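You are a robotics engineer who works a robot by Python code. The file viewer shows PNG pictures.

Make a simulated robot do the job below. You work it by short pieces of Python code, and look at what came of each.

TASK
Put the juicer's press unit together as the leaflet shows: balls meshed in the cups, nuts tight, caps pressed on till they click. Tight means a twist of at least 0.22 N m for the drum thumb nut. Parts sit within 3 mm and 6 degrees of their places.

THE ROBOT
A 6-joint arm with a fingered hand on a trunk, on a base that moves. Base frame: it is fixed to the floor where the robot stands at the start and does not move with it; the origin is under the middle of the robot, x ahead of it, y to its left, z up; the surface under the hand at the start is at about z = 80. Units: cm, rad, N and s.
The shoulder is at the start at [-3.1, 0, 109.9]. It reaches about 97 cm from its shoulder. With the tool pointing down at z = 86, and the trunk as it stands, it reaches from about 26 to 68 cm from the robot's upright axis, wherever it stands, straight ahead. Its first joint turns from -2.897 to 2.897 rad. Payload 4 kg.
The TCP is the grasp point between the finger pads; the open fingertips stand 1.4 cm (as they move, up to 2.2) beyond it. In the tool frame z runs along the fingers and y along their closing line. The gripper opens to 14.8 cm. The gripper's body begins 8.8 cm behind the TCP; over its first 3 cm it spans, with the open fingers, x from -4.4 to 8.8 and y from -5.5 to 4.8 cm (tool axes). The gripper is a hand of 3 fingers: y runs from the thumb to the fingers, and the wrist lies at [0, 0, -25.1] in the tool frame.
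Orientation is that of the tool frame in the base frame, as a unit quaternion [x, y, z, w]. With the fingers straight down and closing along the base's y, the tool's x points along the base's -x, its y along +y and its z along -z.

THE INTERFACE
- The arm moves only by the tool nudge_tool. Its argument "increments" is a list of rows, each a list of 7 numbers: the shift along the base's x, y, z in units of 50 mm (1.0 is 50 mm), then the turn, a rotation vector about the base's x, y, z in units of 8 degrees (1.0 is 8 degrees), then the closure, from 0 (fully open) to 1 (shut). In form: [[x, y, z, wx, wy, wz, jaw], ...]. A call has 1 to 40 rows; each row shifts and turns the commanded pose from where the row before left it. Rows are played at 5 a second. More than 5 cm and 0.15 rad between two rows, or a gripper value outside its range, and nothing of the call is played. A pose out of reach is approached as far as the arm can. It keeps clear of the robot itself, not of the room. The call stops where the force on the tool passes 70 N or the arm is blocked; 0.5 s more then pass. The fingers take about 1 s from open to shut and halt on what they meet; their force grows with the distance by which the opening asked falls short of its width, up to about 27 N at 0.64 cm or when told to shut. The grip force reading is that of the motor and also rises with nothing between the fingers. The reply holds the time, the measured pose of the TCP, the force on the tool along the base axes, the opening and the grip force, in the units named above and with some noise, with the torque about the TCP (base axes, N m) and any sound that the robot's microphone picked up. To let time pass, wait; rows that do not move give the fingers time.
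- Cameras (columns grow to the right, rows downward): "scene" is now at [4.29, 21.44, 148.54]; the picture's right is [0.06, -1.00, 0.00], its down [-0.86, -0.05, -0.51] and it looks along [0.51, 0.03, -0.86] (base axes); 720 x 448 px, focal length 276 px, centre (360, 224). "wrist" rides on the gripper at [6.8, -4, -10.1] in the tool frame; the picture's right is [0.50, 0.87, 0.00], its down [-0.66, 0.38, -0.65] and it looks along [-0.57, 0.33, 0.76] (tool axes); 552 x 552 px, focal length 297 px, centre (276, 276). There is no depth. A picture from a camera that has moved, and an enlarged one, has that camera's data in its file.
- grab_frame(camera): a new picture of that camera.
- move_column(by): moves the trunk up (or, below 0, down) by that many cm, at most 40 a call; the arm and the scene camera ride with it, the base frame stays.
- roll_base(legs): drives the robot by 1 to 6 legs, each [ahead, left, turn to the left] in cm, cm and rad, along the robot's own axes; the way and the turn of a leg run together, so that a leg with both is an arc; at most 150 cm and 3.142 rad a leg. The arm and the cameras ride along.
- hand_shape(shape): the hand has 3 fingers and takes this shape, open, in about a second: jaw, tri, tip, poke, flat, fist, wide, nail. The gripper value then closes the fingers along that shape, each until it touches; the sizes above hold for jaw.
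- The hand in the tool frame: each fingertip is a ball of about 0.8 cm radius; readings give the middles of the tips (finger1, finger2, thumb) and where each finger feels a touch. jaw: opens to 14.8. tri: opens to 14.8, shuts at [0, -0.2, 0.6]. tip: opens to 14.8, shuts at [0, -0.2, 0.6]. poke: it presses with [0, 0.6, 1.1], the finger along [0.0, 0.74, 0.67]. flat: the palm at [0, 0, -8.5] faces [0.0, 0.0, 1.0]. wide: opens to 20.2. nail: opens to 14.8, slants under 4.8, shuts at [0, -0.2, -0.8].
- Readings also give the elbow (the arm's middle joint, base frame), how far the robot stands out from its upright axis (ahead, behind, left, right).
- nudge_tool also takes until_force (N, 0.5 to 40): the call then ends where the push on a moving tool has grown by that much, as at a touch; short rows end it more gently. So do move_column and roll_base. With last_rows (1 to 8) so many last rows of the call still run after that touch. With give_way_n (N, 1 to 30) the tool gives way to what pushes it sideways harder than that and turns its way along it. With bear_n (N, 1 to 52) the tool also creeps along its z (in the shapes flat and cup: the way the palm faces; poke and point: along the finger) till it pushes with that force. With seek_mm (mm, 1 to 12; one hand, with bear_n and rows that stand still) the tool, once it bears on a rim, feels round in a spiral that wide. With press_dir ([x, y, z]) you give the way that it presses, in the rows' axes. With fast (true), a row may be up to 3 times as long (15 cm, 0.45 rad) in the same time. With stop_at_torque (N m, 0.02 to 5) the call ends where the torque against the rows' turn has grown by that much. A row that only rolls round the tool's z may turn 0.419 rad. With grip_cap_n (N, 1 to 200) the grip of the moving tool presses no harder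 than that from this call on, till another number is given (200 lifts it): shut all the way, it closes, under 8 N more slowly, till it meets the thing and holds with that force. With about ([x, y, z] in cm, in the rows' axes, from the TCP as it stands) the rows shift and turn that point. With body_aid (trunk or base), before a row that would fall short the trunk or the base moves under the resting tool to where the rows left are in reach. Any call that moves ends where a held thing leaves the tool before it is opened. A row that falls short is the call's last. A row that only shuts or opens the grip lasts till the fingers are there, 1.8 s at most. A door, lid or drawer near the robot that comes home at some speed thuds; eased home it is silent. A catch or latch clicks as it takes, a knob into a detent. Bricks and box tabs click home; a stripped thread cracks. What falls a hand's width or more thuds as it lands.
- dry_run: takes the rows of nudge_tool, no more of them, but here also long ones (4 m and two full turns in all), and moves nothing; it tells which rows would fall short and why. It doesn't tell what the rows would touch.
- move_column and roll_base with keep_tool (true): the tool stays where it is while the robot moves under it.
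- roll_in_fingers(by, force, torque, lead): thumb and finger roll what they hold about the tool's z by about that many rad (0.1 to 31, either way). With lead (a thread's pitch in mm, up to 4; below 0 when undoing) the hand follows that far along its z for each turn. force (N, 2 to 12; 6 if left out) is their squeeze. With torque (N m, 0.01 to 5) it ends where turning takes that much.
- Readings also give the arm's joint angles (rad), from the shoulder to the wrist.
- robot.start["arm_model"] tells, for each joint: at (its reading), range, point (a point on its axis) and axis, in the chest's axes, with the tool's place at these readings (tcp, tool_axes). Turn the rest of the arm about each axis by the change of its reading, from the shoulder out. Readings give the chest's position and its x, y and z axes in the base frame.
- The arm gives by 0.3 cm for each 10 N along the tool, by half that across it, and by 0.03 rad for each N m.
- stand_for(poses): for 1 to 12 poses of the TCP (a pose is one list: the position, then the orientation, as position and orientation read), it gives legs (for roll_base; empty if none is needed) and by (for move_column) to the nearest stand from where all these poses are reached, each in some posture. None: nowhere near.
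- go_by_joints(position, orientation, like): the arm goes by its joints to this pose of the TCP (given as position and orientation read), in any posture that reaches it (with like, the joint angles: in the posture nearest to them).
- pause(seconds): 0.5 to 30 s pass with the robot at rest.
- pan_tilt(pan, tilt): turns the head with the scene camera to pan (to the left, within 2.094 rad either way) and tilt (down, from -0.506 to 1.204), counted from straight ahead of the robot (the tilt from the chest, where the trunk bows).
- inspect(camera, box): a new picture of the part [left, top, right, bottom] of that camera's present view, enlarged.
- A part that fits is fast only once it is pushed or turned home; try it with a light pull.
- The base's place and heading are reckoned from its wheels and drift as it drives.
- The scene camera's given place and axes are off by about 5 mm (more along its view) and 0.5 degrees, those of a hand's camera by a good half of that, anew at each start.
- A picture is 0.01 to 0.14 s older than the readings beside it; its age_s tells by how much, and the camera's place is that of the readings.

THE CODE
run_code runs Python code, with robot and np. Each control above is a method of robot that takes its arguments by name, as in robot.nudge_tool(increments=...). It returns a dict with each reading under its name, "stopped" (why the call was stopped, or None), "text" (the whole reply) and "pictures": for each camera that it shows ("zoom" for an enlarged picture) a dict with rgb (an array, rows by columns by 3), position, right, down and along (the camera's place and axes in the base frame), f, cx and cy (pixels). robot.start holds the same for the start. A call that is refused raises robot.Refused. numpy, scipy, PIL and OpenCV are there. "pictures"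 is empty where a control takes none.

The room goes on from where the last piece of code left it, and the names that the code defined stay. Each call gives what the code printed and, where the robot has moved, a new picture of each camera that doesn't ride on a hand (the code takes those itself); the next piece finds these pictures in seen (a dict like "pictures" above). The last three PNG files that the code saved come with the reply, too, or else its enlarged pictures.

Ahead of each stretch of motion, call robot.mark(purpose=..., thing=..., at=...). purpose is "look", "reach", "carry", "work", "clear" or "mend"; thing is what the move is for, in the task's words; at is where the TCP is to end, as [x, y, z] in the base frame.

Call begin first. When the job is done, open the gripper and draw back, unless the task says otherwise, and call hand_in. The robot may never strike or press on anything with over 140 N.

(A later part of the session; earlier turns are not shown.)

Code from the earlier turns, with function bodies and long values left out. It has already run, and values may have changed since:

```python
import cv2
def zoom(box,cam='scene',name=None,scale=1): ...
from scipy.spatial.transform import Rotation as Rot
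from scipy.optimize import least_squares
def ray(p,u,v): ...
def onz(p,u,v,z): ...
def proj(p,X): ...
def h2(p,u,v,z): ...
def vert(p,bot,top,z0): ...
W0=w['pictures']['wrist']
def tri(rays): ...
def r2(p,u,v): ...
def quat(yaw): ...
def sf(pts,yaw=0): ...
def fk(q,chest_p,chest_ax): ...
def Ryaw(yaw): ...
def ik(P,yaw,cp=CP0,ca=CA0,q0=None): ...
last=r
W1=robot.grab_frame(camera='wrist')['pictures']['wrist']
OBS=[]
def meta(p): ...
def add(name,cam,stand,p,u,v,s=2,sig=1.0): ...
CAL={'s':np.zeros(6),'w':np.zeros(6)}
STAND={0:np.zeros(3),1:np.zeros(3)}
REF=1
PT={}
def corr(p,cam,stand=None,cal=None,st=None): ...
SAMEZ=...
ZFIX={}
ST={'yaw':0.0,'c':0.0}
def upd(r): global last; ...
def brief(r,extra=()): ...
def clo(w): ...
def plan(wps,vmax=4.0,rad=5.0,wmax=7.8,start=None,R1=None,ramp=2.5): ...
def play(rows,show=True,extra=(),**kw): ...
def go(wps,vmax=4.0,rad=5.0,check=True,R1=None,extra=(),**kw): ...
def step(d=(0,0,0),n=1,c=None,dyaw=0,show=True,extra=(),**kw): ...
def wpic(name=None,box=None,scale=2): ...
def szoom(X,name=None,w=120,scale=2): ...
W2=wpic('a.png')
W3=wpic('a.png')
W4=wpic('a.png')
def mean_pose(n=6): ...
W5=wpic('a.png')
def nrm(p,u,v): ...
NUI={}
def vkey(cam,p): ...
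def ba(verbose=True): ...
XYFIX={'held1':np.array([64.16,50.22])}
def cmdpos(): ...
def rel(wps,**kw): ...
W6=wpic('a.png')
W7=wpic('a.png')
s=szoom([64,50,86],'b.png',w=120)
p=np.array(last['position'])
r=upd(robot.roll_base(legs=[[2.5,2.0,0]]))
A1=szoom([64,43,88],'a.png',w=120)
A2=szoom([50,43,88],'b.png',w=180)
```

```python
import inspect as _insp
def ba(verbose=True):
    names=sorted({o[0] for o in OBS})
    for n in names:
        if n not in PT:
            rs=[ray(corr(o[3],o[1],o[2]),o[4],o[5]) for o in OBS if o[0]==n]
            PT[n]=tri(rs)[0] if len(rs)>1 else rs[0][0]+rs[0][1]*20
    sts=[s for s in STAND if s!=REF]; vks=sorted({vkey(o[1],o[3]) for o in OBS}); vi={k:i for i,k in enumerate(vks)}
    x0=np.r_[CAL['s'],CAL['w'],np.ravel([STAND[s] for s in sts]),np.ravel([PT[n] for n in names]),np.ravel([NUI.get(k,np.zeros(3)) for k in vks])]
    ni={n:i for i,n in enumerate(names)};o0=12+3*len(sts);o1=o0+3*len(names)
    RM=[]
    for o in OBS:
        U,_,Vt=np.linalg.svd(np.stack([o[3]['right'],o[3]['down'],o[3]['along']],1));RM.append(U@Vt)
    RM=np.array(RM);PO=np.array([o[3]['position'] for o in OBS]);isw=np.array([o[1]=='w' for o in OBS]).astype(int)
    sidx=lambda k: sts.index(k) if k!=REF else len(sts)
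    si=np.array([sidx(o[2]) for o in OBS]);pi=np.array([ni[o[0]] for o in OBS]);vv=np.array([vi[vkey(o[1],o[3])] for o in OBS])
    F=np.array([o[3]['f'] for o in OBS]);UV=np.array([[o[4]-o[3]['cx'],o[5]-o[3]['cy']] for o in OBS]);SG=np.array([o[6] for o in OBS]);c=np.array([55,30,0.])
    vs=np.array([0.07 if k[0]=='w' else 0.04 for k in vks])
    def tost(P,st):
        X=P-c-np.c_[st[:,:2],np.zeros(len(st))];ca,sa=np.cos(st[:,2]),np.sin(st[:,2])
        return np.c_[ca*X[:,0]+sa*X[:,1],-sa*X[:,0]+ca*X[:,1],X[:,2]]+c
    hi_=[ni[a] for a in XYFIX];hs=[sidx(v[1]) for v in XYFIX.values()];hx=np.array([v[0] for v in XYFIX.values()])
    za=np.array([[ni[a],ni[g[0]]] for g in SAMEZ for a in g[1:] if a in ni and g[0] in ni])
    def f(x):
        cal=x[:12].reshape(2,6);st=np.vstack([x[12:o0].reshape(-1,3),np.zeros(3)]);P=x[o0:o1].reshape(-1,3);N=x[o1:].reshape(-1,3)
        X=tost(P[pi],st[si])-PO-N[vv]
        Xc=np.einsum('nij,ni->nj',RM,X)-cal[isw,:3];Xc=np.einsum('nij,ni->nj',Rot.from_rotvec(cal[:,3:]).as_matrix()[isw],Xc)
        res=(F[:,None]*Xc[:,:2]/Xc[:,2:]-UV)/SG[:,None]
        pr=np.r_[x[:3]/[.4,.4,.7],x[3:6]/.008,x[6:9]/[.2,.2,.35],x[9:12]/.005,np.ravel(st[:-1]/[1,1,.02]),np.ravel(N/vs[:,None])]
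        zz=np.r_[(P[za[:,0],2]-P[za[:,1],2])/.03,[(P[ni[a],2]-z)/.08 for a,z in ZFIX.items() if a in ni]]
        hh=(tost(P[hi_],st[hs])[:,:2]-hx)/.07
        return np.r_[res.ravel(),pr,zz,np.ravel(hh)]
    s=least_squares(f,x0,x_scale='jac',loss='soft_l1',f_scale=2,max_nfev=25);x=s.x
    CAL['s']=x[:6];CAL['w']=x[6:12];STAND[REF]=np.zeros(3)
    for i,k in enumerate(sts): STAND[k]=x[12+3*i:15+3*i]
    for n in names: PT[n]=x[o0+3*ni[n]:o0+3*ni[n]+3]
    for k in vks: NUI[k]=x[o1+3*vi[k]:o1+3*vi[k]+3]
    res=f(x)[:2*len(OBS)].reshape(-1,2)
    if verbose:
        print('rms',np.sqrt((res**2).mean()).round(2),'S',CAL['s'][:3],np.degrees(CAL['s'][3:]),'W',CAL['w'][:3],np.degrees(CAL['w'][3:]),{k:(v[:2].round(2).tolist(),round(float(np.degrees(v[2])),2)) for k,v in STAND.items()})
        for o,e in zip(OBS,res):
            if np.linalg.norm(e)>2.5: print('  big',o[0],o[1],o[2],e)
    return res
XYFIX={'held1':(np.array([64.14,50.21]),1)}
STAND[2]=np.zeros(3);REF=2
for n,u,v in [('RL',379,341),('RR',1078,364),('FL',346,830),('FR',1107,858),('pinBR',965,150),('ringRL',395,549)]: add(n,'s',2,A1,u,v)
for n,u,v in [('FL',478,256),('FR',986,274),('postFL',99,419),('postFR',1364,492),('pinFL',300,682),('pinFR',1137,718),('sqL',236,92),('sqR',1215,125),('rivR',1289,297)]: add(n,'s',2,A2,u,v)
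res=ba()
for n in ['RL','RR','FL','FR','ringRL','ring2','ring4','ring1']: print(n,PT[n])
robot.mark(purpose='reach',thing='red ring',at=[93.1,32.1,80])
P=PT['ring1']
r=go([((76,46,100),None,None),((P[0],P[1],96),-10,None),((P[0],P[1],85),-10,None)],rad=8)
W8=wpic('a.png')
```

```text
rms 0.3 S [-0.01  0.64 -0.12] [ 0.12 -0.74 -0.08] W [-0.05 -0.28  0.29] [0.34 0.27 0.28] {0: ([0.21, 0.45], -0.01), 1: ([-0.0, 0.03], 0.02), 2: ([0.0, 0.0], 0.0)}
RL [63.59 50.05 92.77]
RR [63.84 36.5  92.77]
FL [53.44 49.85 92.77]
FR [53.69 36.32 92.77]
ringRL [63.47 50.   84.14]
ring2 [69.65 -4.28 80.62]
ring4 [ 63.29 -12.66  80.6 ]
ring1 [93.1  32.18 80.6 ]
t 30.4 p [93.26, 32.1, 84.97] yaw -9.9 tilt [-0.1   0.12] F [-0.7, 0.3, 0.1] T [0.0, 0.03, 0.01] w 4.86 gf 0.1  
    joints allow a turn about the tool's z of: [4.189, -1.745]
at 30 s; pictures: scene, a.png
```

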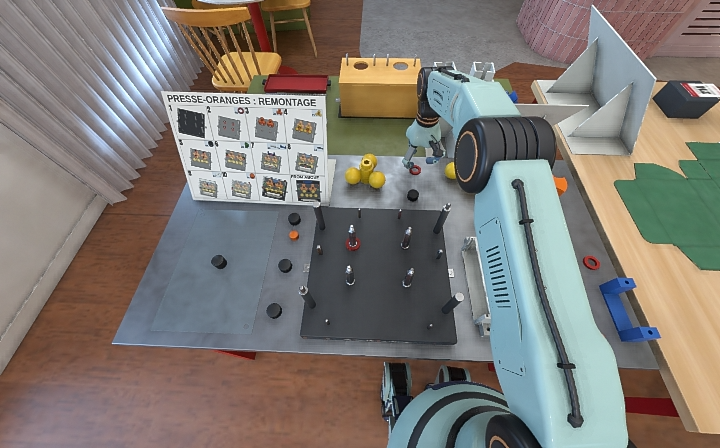

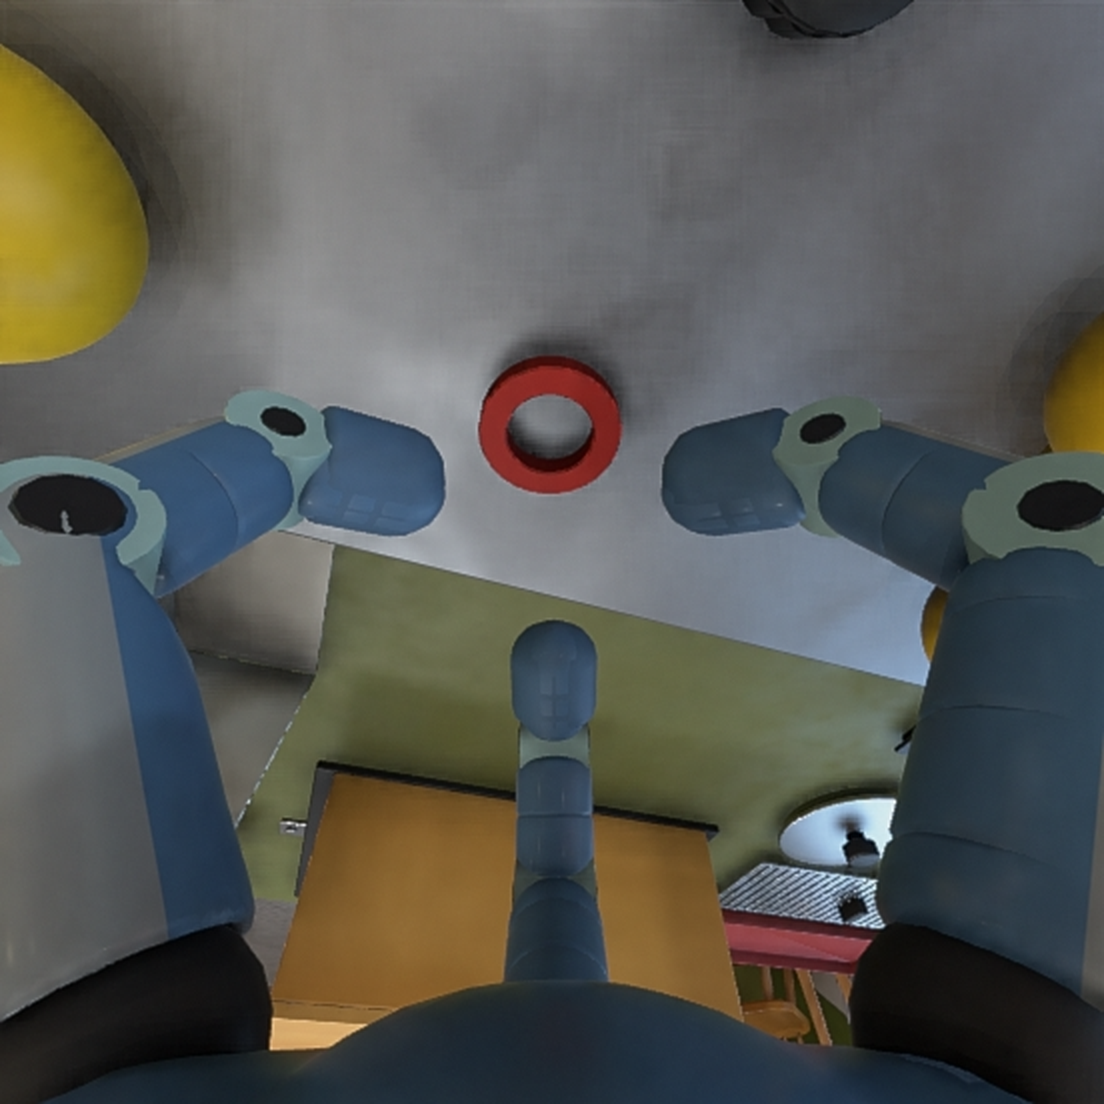

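```python
TOFF=[]
def camR(W): return np.stack([W['right'],W['down'],W['along']],1)
for W,t in [(W0,[36.12,-18.59,113.29]),(W1,[60.81,3.06,113.37]),(W2,[75.35,-11.82,88.94]),(W3,[74.97,-11.5,79.94]),(W4,[74.92,-11.6,82.19]),(W5,[64.15,50.25,97.97]),(W6,[63.6,49.92,85.57]),(W7,[63.66,50.04,84.72]),(W8,[93.26,32.1,84.97])]:
    TOFF.append(camR(W).T@(np.array(t)-W['position']))
print(np.mean(TOFF,0),np.std(TOFF,0))
def tcp_cam(W): return W['position']+camR(W)@np.mean(TOFF,0)
def here(W=None):
    L=[np.array(last['position']),cmdpos()]
    if W is not None: L.append(tcp_cam(W))
    return np.mean(L,0)
def wrel(W,u,v,z,s=2,tcp=None):
    "world point seen at pixel, with the camera's place tied to the fused TCP"
    q=corr(meta(W),'w'); t=here(W) if tcp is None else tcp
    q['position']=q['position']+t-tcp_cam(W)
    return onz(q,u/s,v/s,z),t
def goto(wps,t=None,**kw):
    "absolute waypoints, counted from the fused TCP"
    t=here() if t is None else t
    d=np.array(last['position'])-t
    return go([(np.array(p)+d,y,c) for p,y,c in wps],**kw)
def ringcentre(W,guess,z):
    q=corr(meta(W),'w');im=W['rgb'].astype(float);red=(im[...,0]>1.9*im[...,1])&(im[...,0]>1.9*im[...,2])&(im[...,0]>35)&(im[...,1]<1.45*im[...,2]+5)
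    n,lab,st,ce=cv2.connectedComponentsWithStats(red.astype(np.uint8));g=proj(q,guess)
    k=min([i for i in range(1,n) if st[i,4]>200],key=lambda i:np.linalg.norm(ce[i]-g))
    c=max(cv2.findContours((lab==k).astype(np.uint8),cv2.RETR_EXTERNAL,cv2.CHAIN_APPROX_NONE)[0],key=len)[:,0]+0.5
    X=np.array([onz(q,u,v,z-0.33) for u,v in c]);m=(X.max(0)+X.min(0))/2;m[2]=z
    return proj(q,m),X.max(0)-X.min(0)
def pickring(P,t):
    goto([((P[0],P[1],82.5),None,None),((P[0],P[1],80.6),ST['yaw'],None)],t=t,vmax=3)
    step((0,0,-1.2),n=4,until_force=3)
    step(n=3,c=1.0,grip_cap_n=5,bear_n=3)
    return step((0,0,1.6),n=2)
uv,sz=ringcentre(W8,PT['ring1'],80.6);print(uv*2,sz)
add('ring1','w',2,W8,550,429,sig=0.6)
P,t=wrel(W8,550,429,80.6);print(P,t)
r=pickring(P,t)
assert 3.2<r['grip_width']<3.8
P=PT['RR'];robot.mark(purpose='carry',thing='red ring',at=[P[0],P[1],84.8])
r=goto([((91,33,99),None,None),((70,36.5,102),None,None),((P[0],P[1],101),15,None),((P[0],P[1],97),15,None)],rad=8)
W9=wpic('a.png'); s=szoom([P[0],P[1],95],'b.png',w=120)
```

```text
[-0.04 -0.71 12.72] [0.1  0.08 0.06]
[551.16 436.61] [4.05 3.81 0.  ]
[93.1  32.19 80.6 ] [93.19 32.2  84.94]
t 31.6 p [93.07, 32.4, 80.34] yaw -9.9 tilt [-0.1   0.12] F [-0.3, 1.1, 0.4] T [-0.02, 0.05, 0.0] w 4.86 gf 0.1  
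    joints allow a turn about the tool's z of: [4.189, -1.745]
t 33.0 p [93.15, 32.27, 79.97] yaw -9.9 tilt [-0.1   0.12] F [-0.9, 0.4, 1.8] T [0.02, -0.01, 0.03] w 4.83 gf 0.1 STOP: stopped in row 4: the force on the tool changed by as much as was asked; the commanded pose now lies on the row's line, as far along as the tool got
    touch: [[2.37, 1.29, -0.01], [-2.38, 1.29, 0.06], -]
    joints allow a turn about the tool's z of: [4.189, -1.745]
    stopped in row 4: the force on the tool changed by as much as was asked; the commanded pose now lies on the row's line, as far along as the tool got
t 35.1 p [92.99, 32.19, 79.8] yaw -9.9 tilt [-0.1   0.12] F [-0.6, -0.3, 2.6] T [-0.03, -0.06, 0.03] w 3.46 gf 5.3  
    mean force: [0.12, 0.15, 3.0]
    touch: [[1.61, 0.87, -0.83], [-1.6, 0.93, -0.71], [0.03, -2.12, -0.7]]
    joints allow a turn about the tool's z of: [4.189, -1.745]
t 35.9 p [93.31, 32.3, 81.44] yaw -9.9 tilt [-0.1   0.12] F [0.6, 0.2, 1.2] T [0.02, 0.01, -0.01] w 3.42 gf 5.0  
    touch: [[1.5, 0.88, -0.91], [-1.66, 0.85, -0.93], [-0.02, -2.0, -0.99]]
    joints allow a turn about the tool's z of: [4.189, -1.745]
t 39.0 p [63.55, 36.39, 96.94] yaw 14.9 tilt [ 0.17 -0.44] F [0.1, -0.8, 0.2] T [-0.02, 0.0, 0.02] w 3.42 gf 5.3  
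    touch: [[1.38, 0.81, -0.88], [-1.58, 0.82, -0.95], [0.07, -1.88, -0.88]]
    joints allow a turn about the tool's z of: [4.363, -1.571]
at 39 s; pictures: scene, a.png, b.png
```

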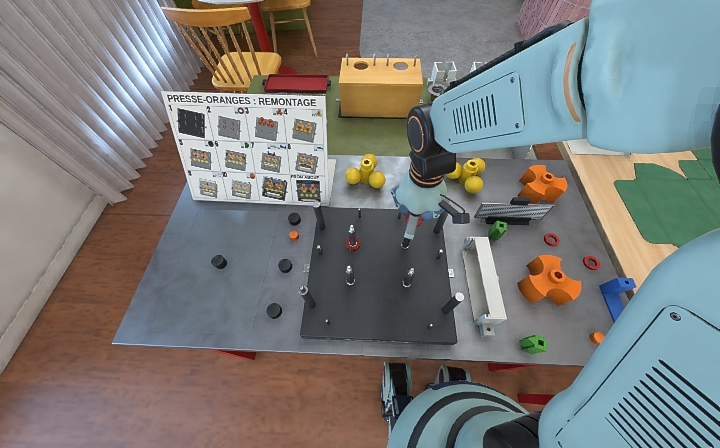

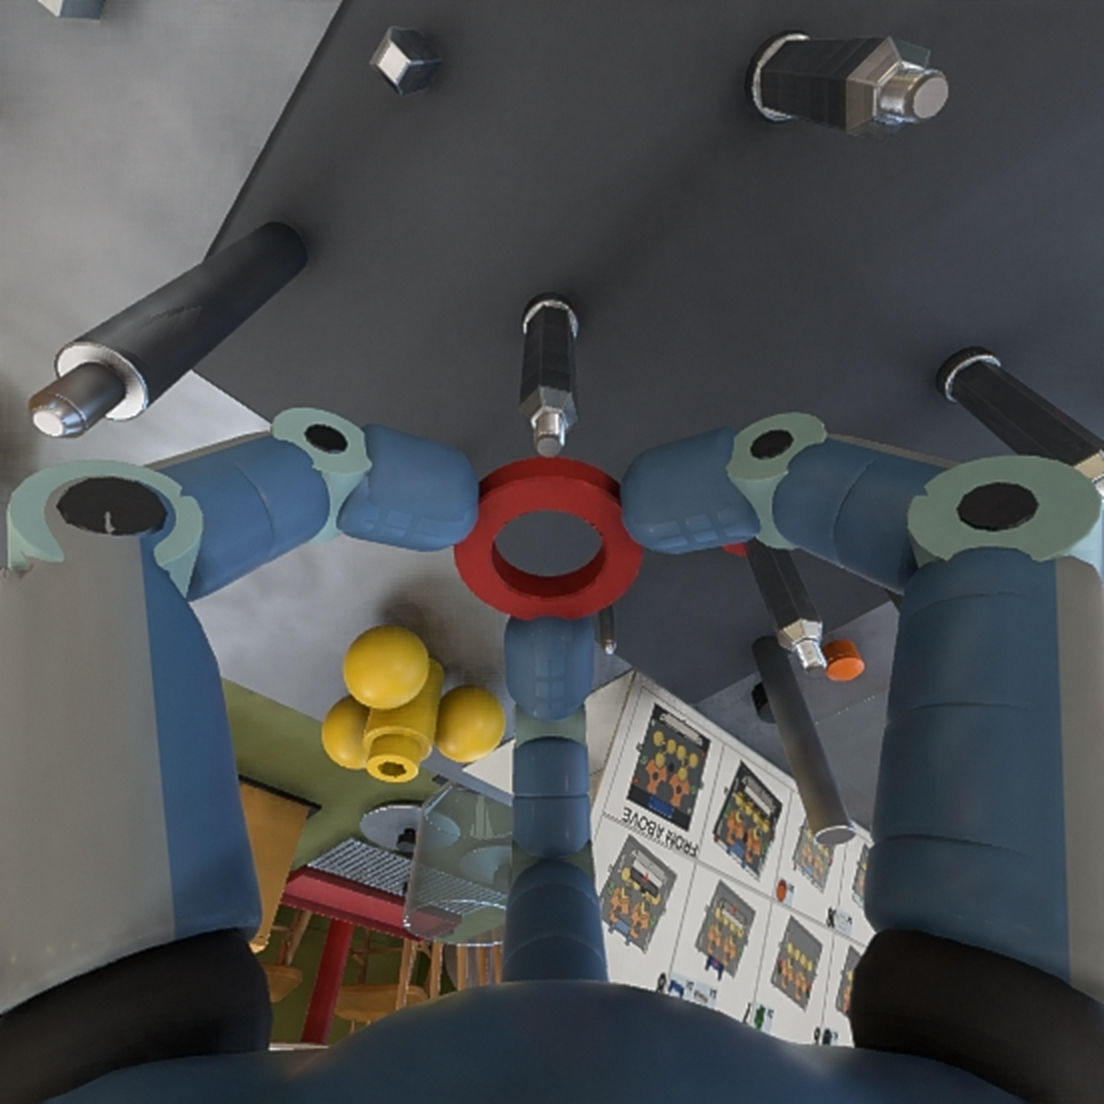

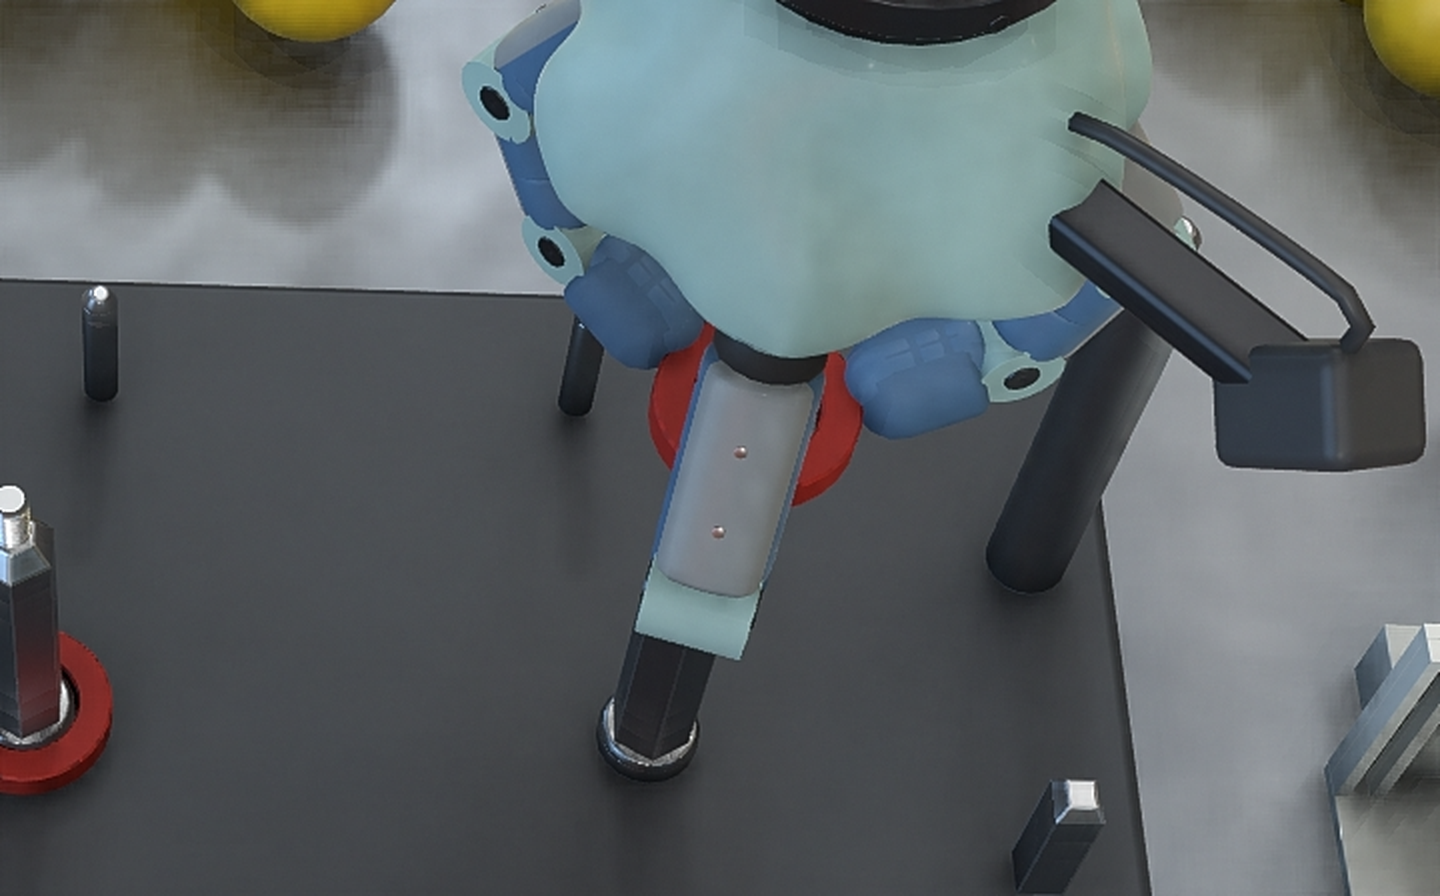

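```python
for n,u,v,sg in [('RR',548,445,.8),('FR',930,98,1),('postRR',47,422,1),('sqR',391,61,1),('RL',816,668,1),('postRL',835,834,1),('y1',391,769,.8)]: add(n,'w',2,W9,u,v,sig=sg)
res=ba()
def ringplace(W,uv_shaft,uv_ring,yaw):
    Ps,t=wrel(W,*uv_shaft,PT['RL'][2]);Pr,_=wrel(W,*uv_ring,t[2]+0.65,tcp=t)
    print('shaft',Ps,'ring',Pr,'tcp',t)
    d=Ps-Pr
    assert np.linalg.norm(d[:2])<1
    goto([((t[0]+d[0],t[1]+d[1],94.6),None,None),((t[0]+d[0],t[1]+d[1],92.5),yaw,None)],t=t,vmax=2.5)
    r=step((0,0,-7.7),n=16,until_force=3)
    assert not r['stopped']
    robot.mark(purpose='clear',thing='red ring',at=[Ps[0],Ps[1],97])
    r=step(n=2,c=clo(4.8))
    return wpic('a.png')
W10=ringplace(W9,(548,445),(547.5,553),5)
print(PT['RR'])
P=PT['ring2'];robot.mark(purpose='reach',thing='red ring',at=[P[0],P[1],80])
t=here(W10)
r=goto([((t[0],t[1],102),5,None),((P[0],P[1],100),-20,None),((P[0],P[1],87),-20,None)],t=t,rad=5)
W11=wpic('b.png'); s=szoom([64,42,86],'c.png',w=120)
```

```text
rms 0.32 S [-0.    0.62 -0.13] [ 0.1  -0.76 -0.1 ] W [-0.06 -0.26  0.32] [0.35 0.33 0.27] {0: ([0.21, 0.44], -0.01), 1: ([-0.01, 0.03], 0.03), 2: ([0.0, 0.0], 0.0)}
shaft [63.9  36.59 92.76] ring [63.64 36.36 97.58] tcp [63.64 36.42 96.93]
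t 40.1 p [64.01, 36.7, 92.57] yaw 5.0 tilt [-0.11 -0.12] F [0.2, 0.8, 1.0] T [0.02, -0.01, 0.04] w 3.39 gf 5.1  
    touch: [[1.46, 0.8, -0.9], [-1.54, 0.83, -0.92], [-0.03, -1.88, -0.95]]
    joints allow a turn about the tool's z of: [4.189, -1.745]
t 43.6 p [64.03, 36.69, 84.88] yaw 5.0 tilt [-0.11 -0.01] F [-0.2, -0.7, -0.3] T [0.0, -0.02, -0.01] w 3.39 gf 4.6  
    touch: [[1.56, 0.81, -0.93], [-1.57, 0.85, -0.88], [-0.03, -1.9, -0.92]]
    joints allow a turn about the tool's z of: [4.189, -1.745]
t 44.8 p [64.03, 36.69, 84.9] yaw 5.2 tilt [0. 0.] F [0.4, 0.2, 0.2] T [0.0, 0.0, 0.0] w 4.84 gf 0.2  
    mean force: [0.1, 0.03, -0.02]
    joints allow a turn about the tool's z of: [4.189, -1.745]
[63.84 36.52 92.77]
t 49.3 p [69.72, -4.06, 87.07] yaw -20.3 tilt [0. 0.] F [-1.0, -1.4, 0.2] T [0.0, 0.0, 0.01] w 4.84 gf 0.1  
    joints allow a turn about the tool's z of: [4.887, -1.047]
at 49 s; pictures: scene, a.png, b.png, c.png
```

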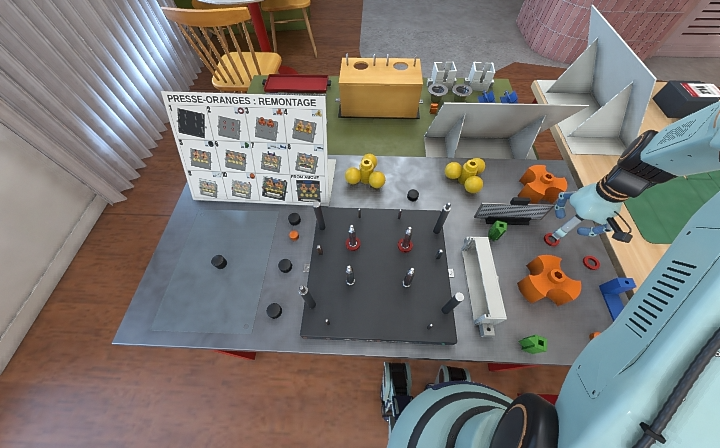

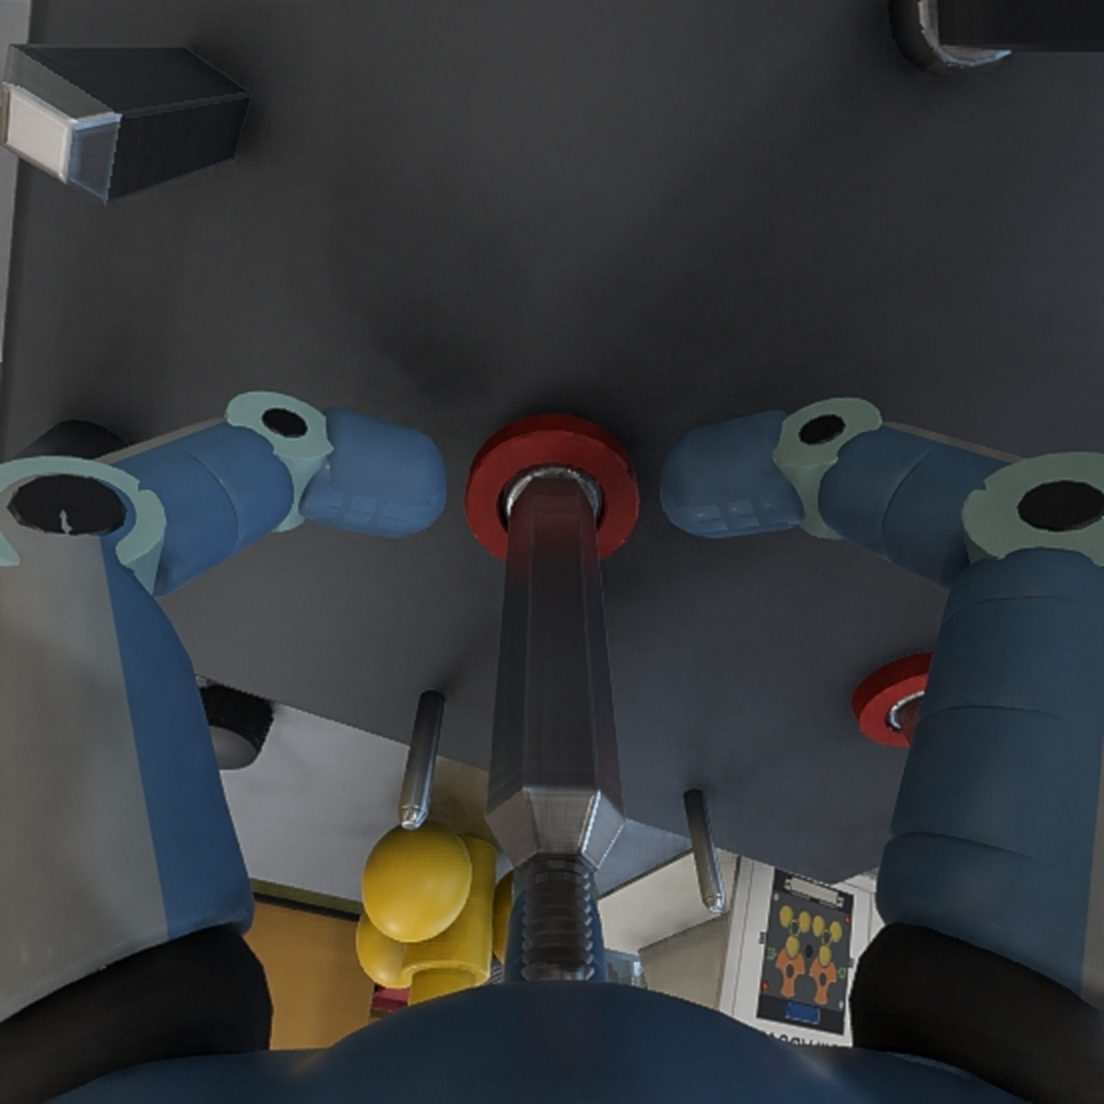

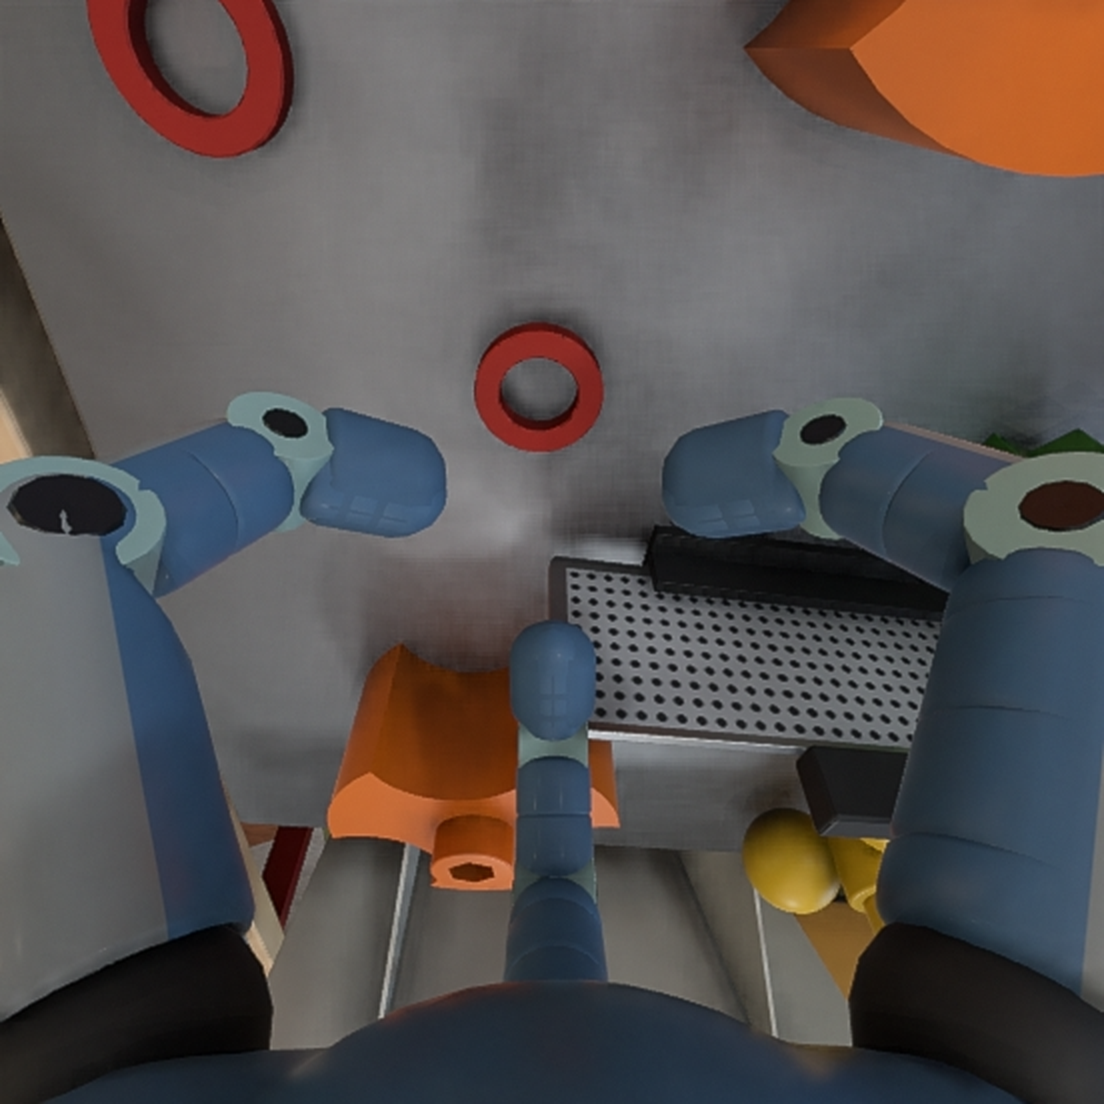

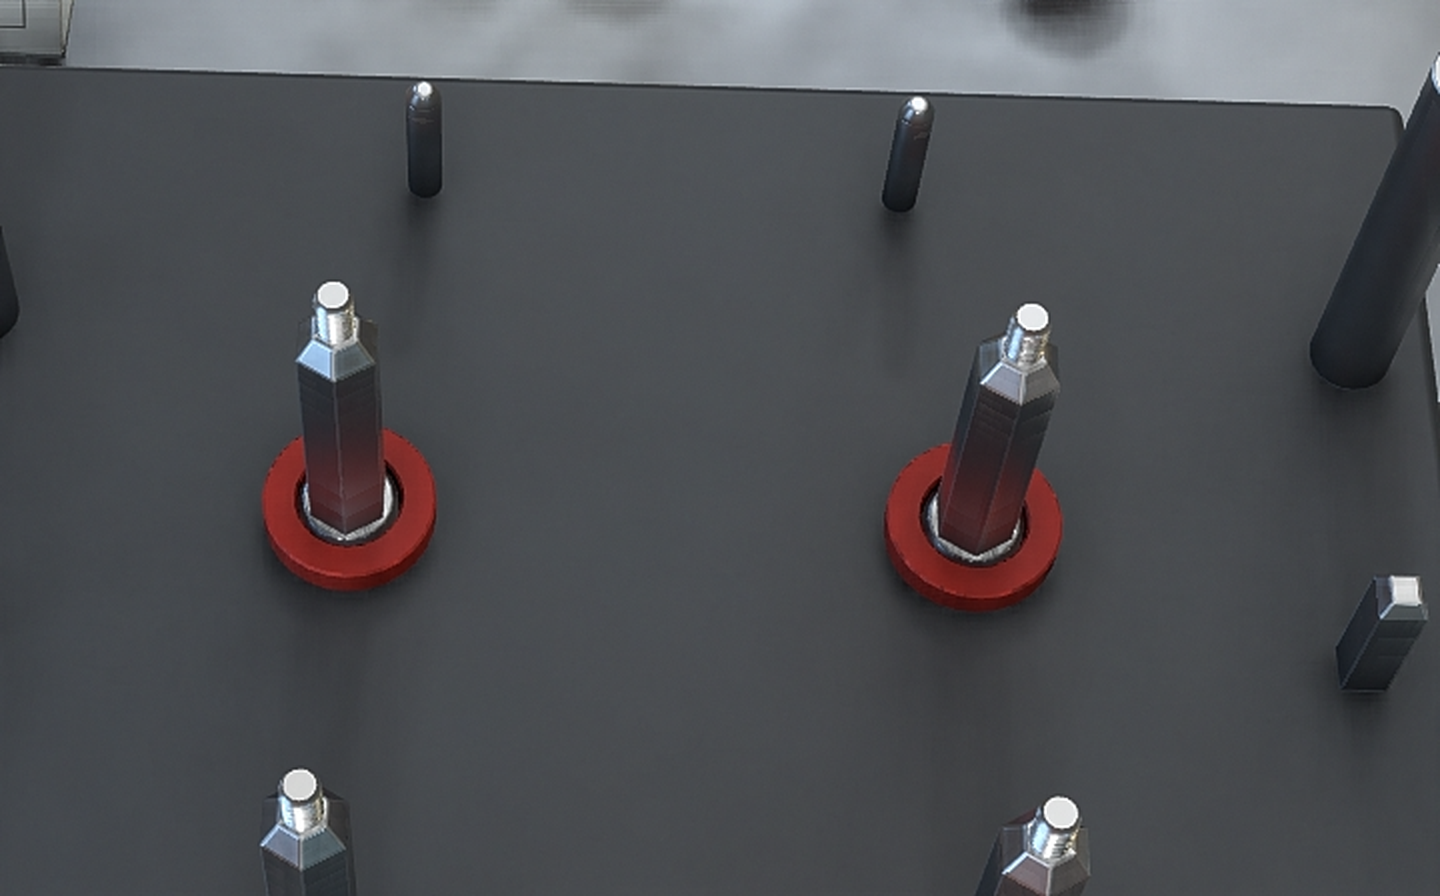

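```python
for n,u,v,sg in [('pinBR',411,822,.8),('pinBL',716,908,.8),('sqR',36,132,1.5),('ringRR',553,499,.8)]: add(n,'w',2,W10,u,v,sig=sg)
for n,u,v in [('RL',333,294),('RR',1032,317),('FL',299,784),('FR',1061,812),('pinBR',918,103),('pinBL',424,89),('ringRL',349,502),('ringRR',975,523),('sqR',1405,590)]: add(n,'s',2,s,u,v)
add('ring2','w',2,W11,539,391,sig=.6);add('o1','w',2,W11,472,872,sig=.7)
SAMEZ.append(['ringRL','ringRR'])
res=ba()
def pickring(P,t,yaw):
    goto([((P[0],P[1],82.5),yaw,None),((P[0],P[1],80.7),yaw,None)],t=t,vmax=3)
    step((0,0,-1.5),n=5,until_force=3,show=False)
    step(n=3,c=1.0,grip_cap_n=5,bear_n=3)
    return step((0,0,1.6),n=2,show=False)
P,t=wrel(W11,539,391,80.6);print(P,t,PT['ring2'],PT['ringRR'],PT['RR'],PT['ringRL'],PT['RL'])
r=pickring(P,t,-40)
assert 3.2<r['grip_width']<3.8
P=PT['FL'];robot.mark(purpose='carry',thing='red ring',at=[P[0],P[1],84.8])
r=goto([((69,-3,100),None,None),((56,44,102),None,None),((P[0],P[1],101),0,None),((P[0],P[1],97),0,None)],rad=8)
W12=wpic('a.png')
```

```text
rms 0.33 S [-0.03  0.6  -0.13] [ 0.11 -0.76 -0.09] W [-0.08 -0.22  0.32] [0.35 0.33 0.29] {0: ([0.19, 0.45], -0.03), 1: ([-0.03, 0.05], 0.01), 2: ([0.0, 0.0], 0.0)}
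[69.6  -4.33 80.6 ] [69.67 -4.03 87.03] [69.66 -4.22 80.61] [63.75 36.51 84.02] [63.86 36.56 92.78] [63.54 50.09 84.03] [63.6  50.11 92.78]
t 50.8 p [69.53, -4.58, 80.61] yaw -39.8 tilt [0.15 0.07] F [-0.4, 0.3, -0.8] T [0.01, -0.03, -0.02] w 4.84 gf 0.0  
    joints allow a turn about the tool's z of: [4.538, -1.396]
t 54.1 p [69.66, -4.49, 79.97] yaw -39.6 tilt [0.29 0.14] F [-0.7, 0.2, 3.8] T [0.03, 0.04, 0.04] w 3.46 gf 5.2  
    mean force: [0.07, -0.07, 3.01]
    touch: [[1.67, 1.02, -0.68], [-1.73, 0.91, -0.72], [0.12, -2.02, -0.77]]
    joints allow a turn about the tool's z of: [4.538, -1.396]
t 59.5 p [53.19, 49.93, 97.01] yaw -0.3 tilt [ 0.11 -0.23] F [-0.2, 1.4, 0.0] T [0.0, 0.01, -0.01] w 3.38 gf 4.9  
    touch: [[1.59, 0.96, -0.9], [-1.71, 0.87, -0.81], [0.12, -1.88, -0.89]]
    joints allow a turn about the tool's z of: [3.665, -2.269]
at 60 s; pictures: scene, a.png
```

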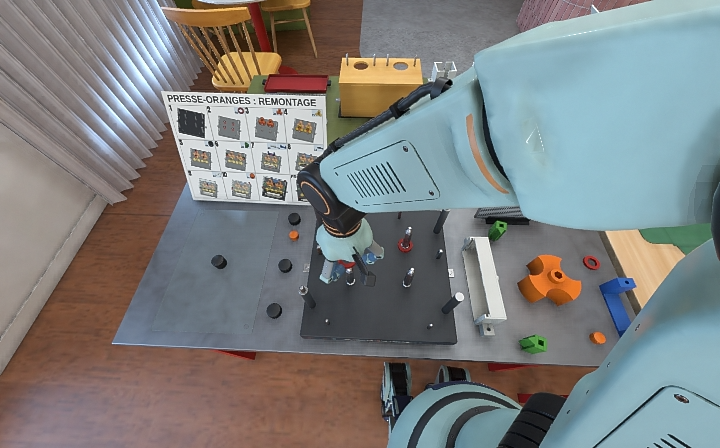

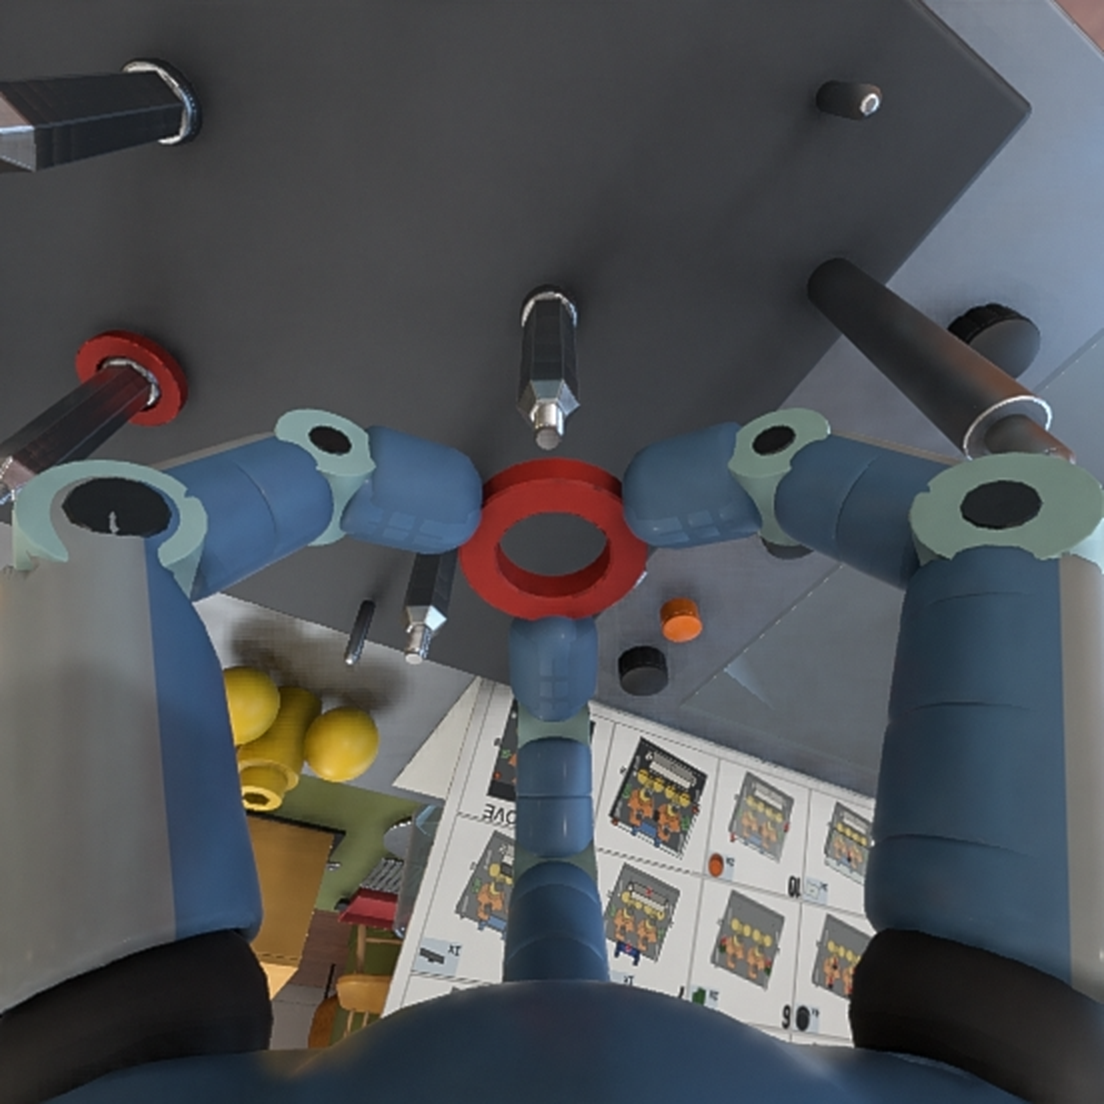

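```python
for n,u,v,sg in [('FL',547,437,.8),('RL',414,659,.8),('pinFL',871,102,.8),('pinBL',350,662,.8),('y1',261,798,.8)]: add(n,'w',2,W12,u,v,sig=sg)
W13=ringplace(W12,(547,437),(553.5,554),0)
P=PT['ring4'];robot.mark(purpose='reach',thing='red ring',at=[P[0],P[1],80])
t=here(W13)
r=goto([((t[0],t[1],102),0,None),((P[0],P[1],100),-10,None),((P[0],P[1],87),-10,None)],t=t,rad=5)
W14=wpic('b.png'); s=szoom([58,42,86],'c.png',w=120)
```

```text
shaft [53.46 50.01 92.78] ring [53.28 50.09 97.63] tcp [53.28 50.01 96.98]
t 60.7 p [53.48, 49.94, 92.46] yaw 0.1 tilt [0.11 0.23] F [-0.5, -0.1, -0.3] T [0.02, -0.01, 0.0] w 3.35 gf 5.3  
    touch: [[1.64, 0.89, -0.78], [-1.73, 0.78, -0.79], [0.09, -1.93, -0.81]]
    joints allow a turn about the tool's z of: [3.665, -2.269]
t 64.4 p [53.52, 49.89, 84.82] yaw 0.1 tilt [0.11 0.23] F [0.4, 0.0, -0.7] T [0.0, 0.02, 0.0] w 3.4 gf 4.6  
    touch: [[1.59, 0.89, -0.91], [-1.66, 0.8, -0.73], [0.11, -1.92, -0.79]]
    joints allow a turn about the tool's z of: [3.665, -2.269]
t 65.6 p [53.55, 49.89, 84.83] yaw 0.1 tilt [0.11 0.23] F [-0.1, -1.1, 0.1] T [0.01, 0.02, 0.02] w 4.85 gf 0.1  
    mean force: [-0.29, -0.04, 0.14]
    joints allow a turn about the tool's z of: [3.665, -2.269]
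t 71.0 p [63.4, -12.69, 87.04] yaw -9.8 tilt [-0.47 -0.08] F [0.2, 0.6, -0.2] T [0.0, -0.04, -0.01] w 4.85 gf 0.0  
    joints allow a turn about the tool's z of: [5.236, -0.698]
at 71 s; pictures: scene, a.png, b.png, c.png
```

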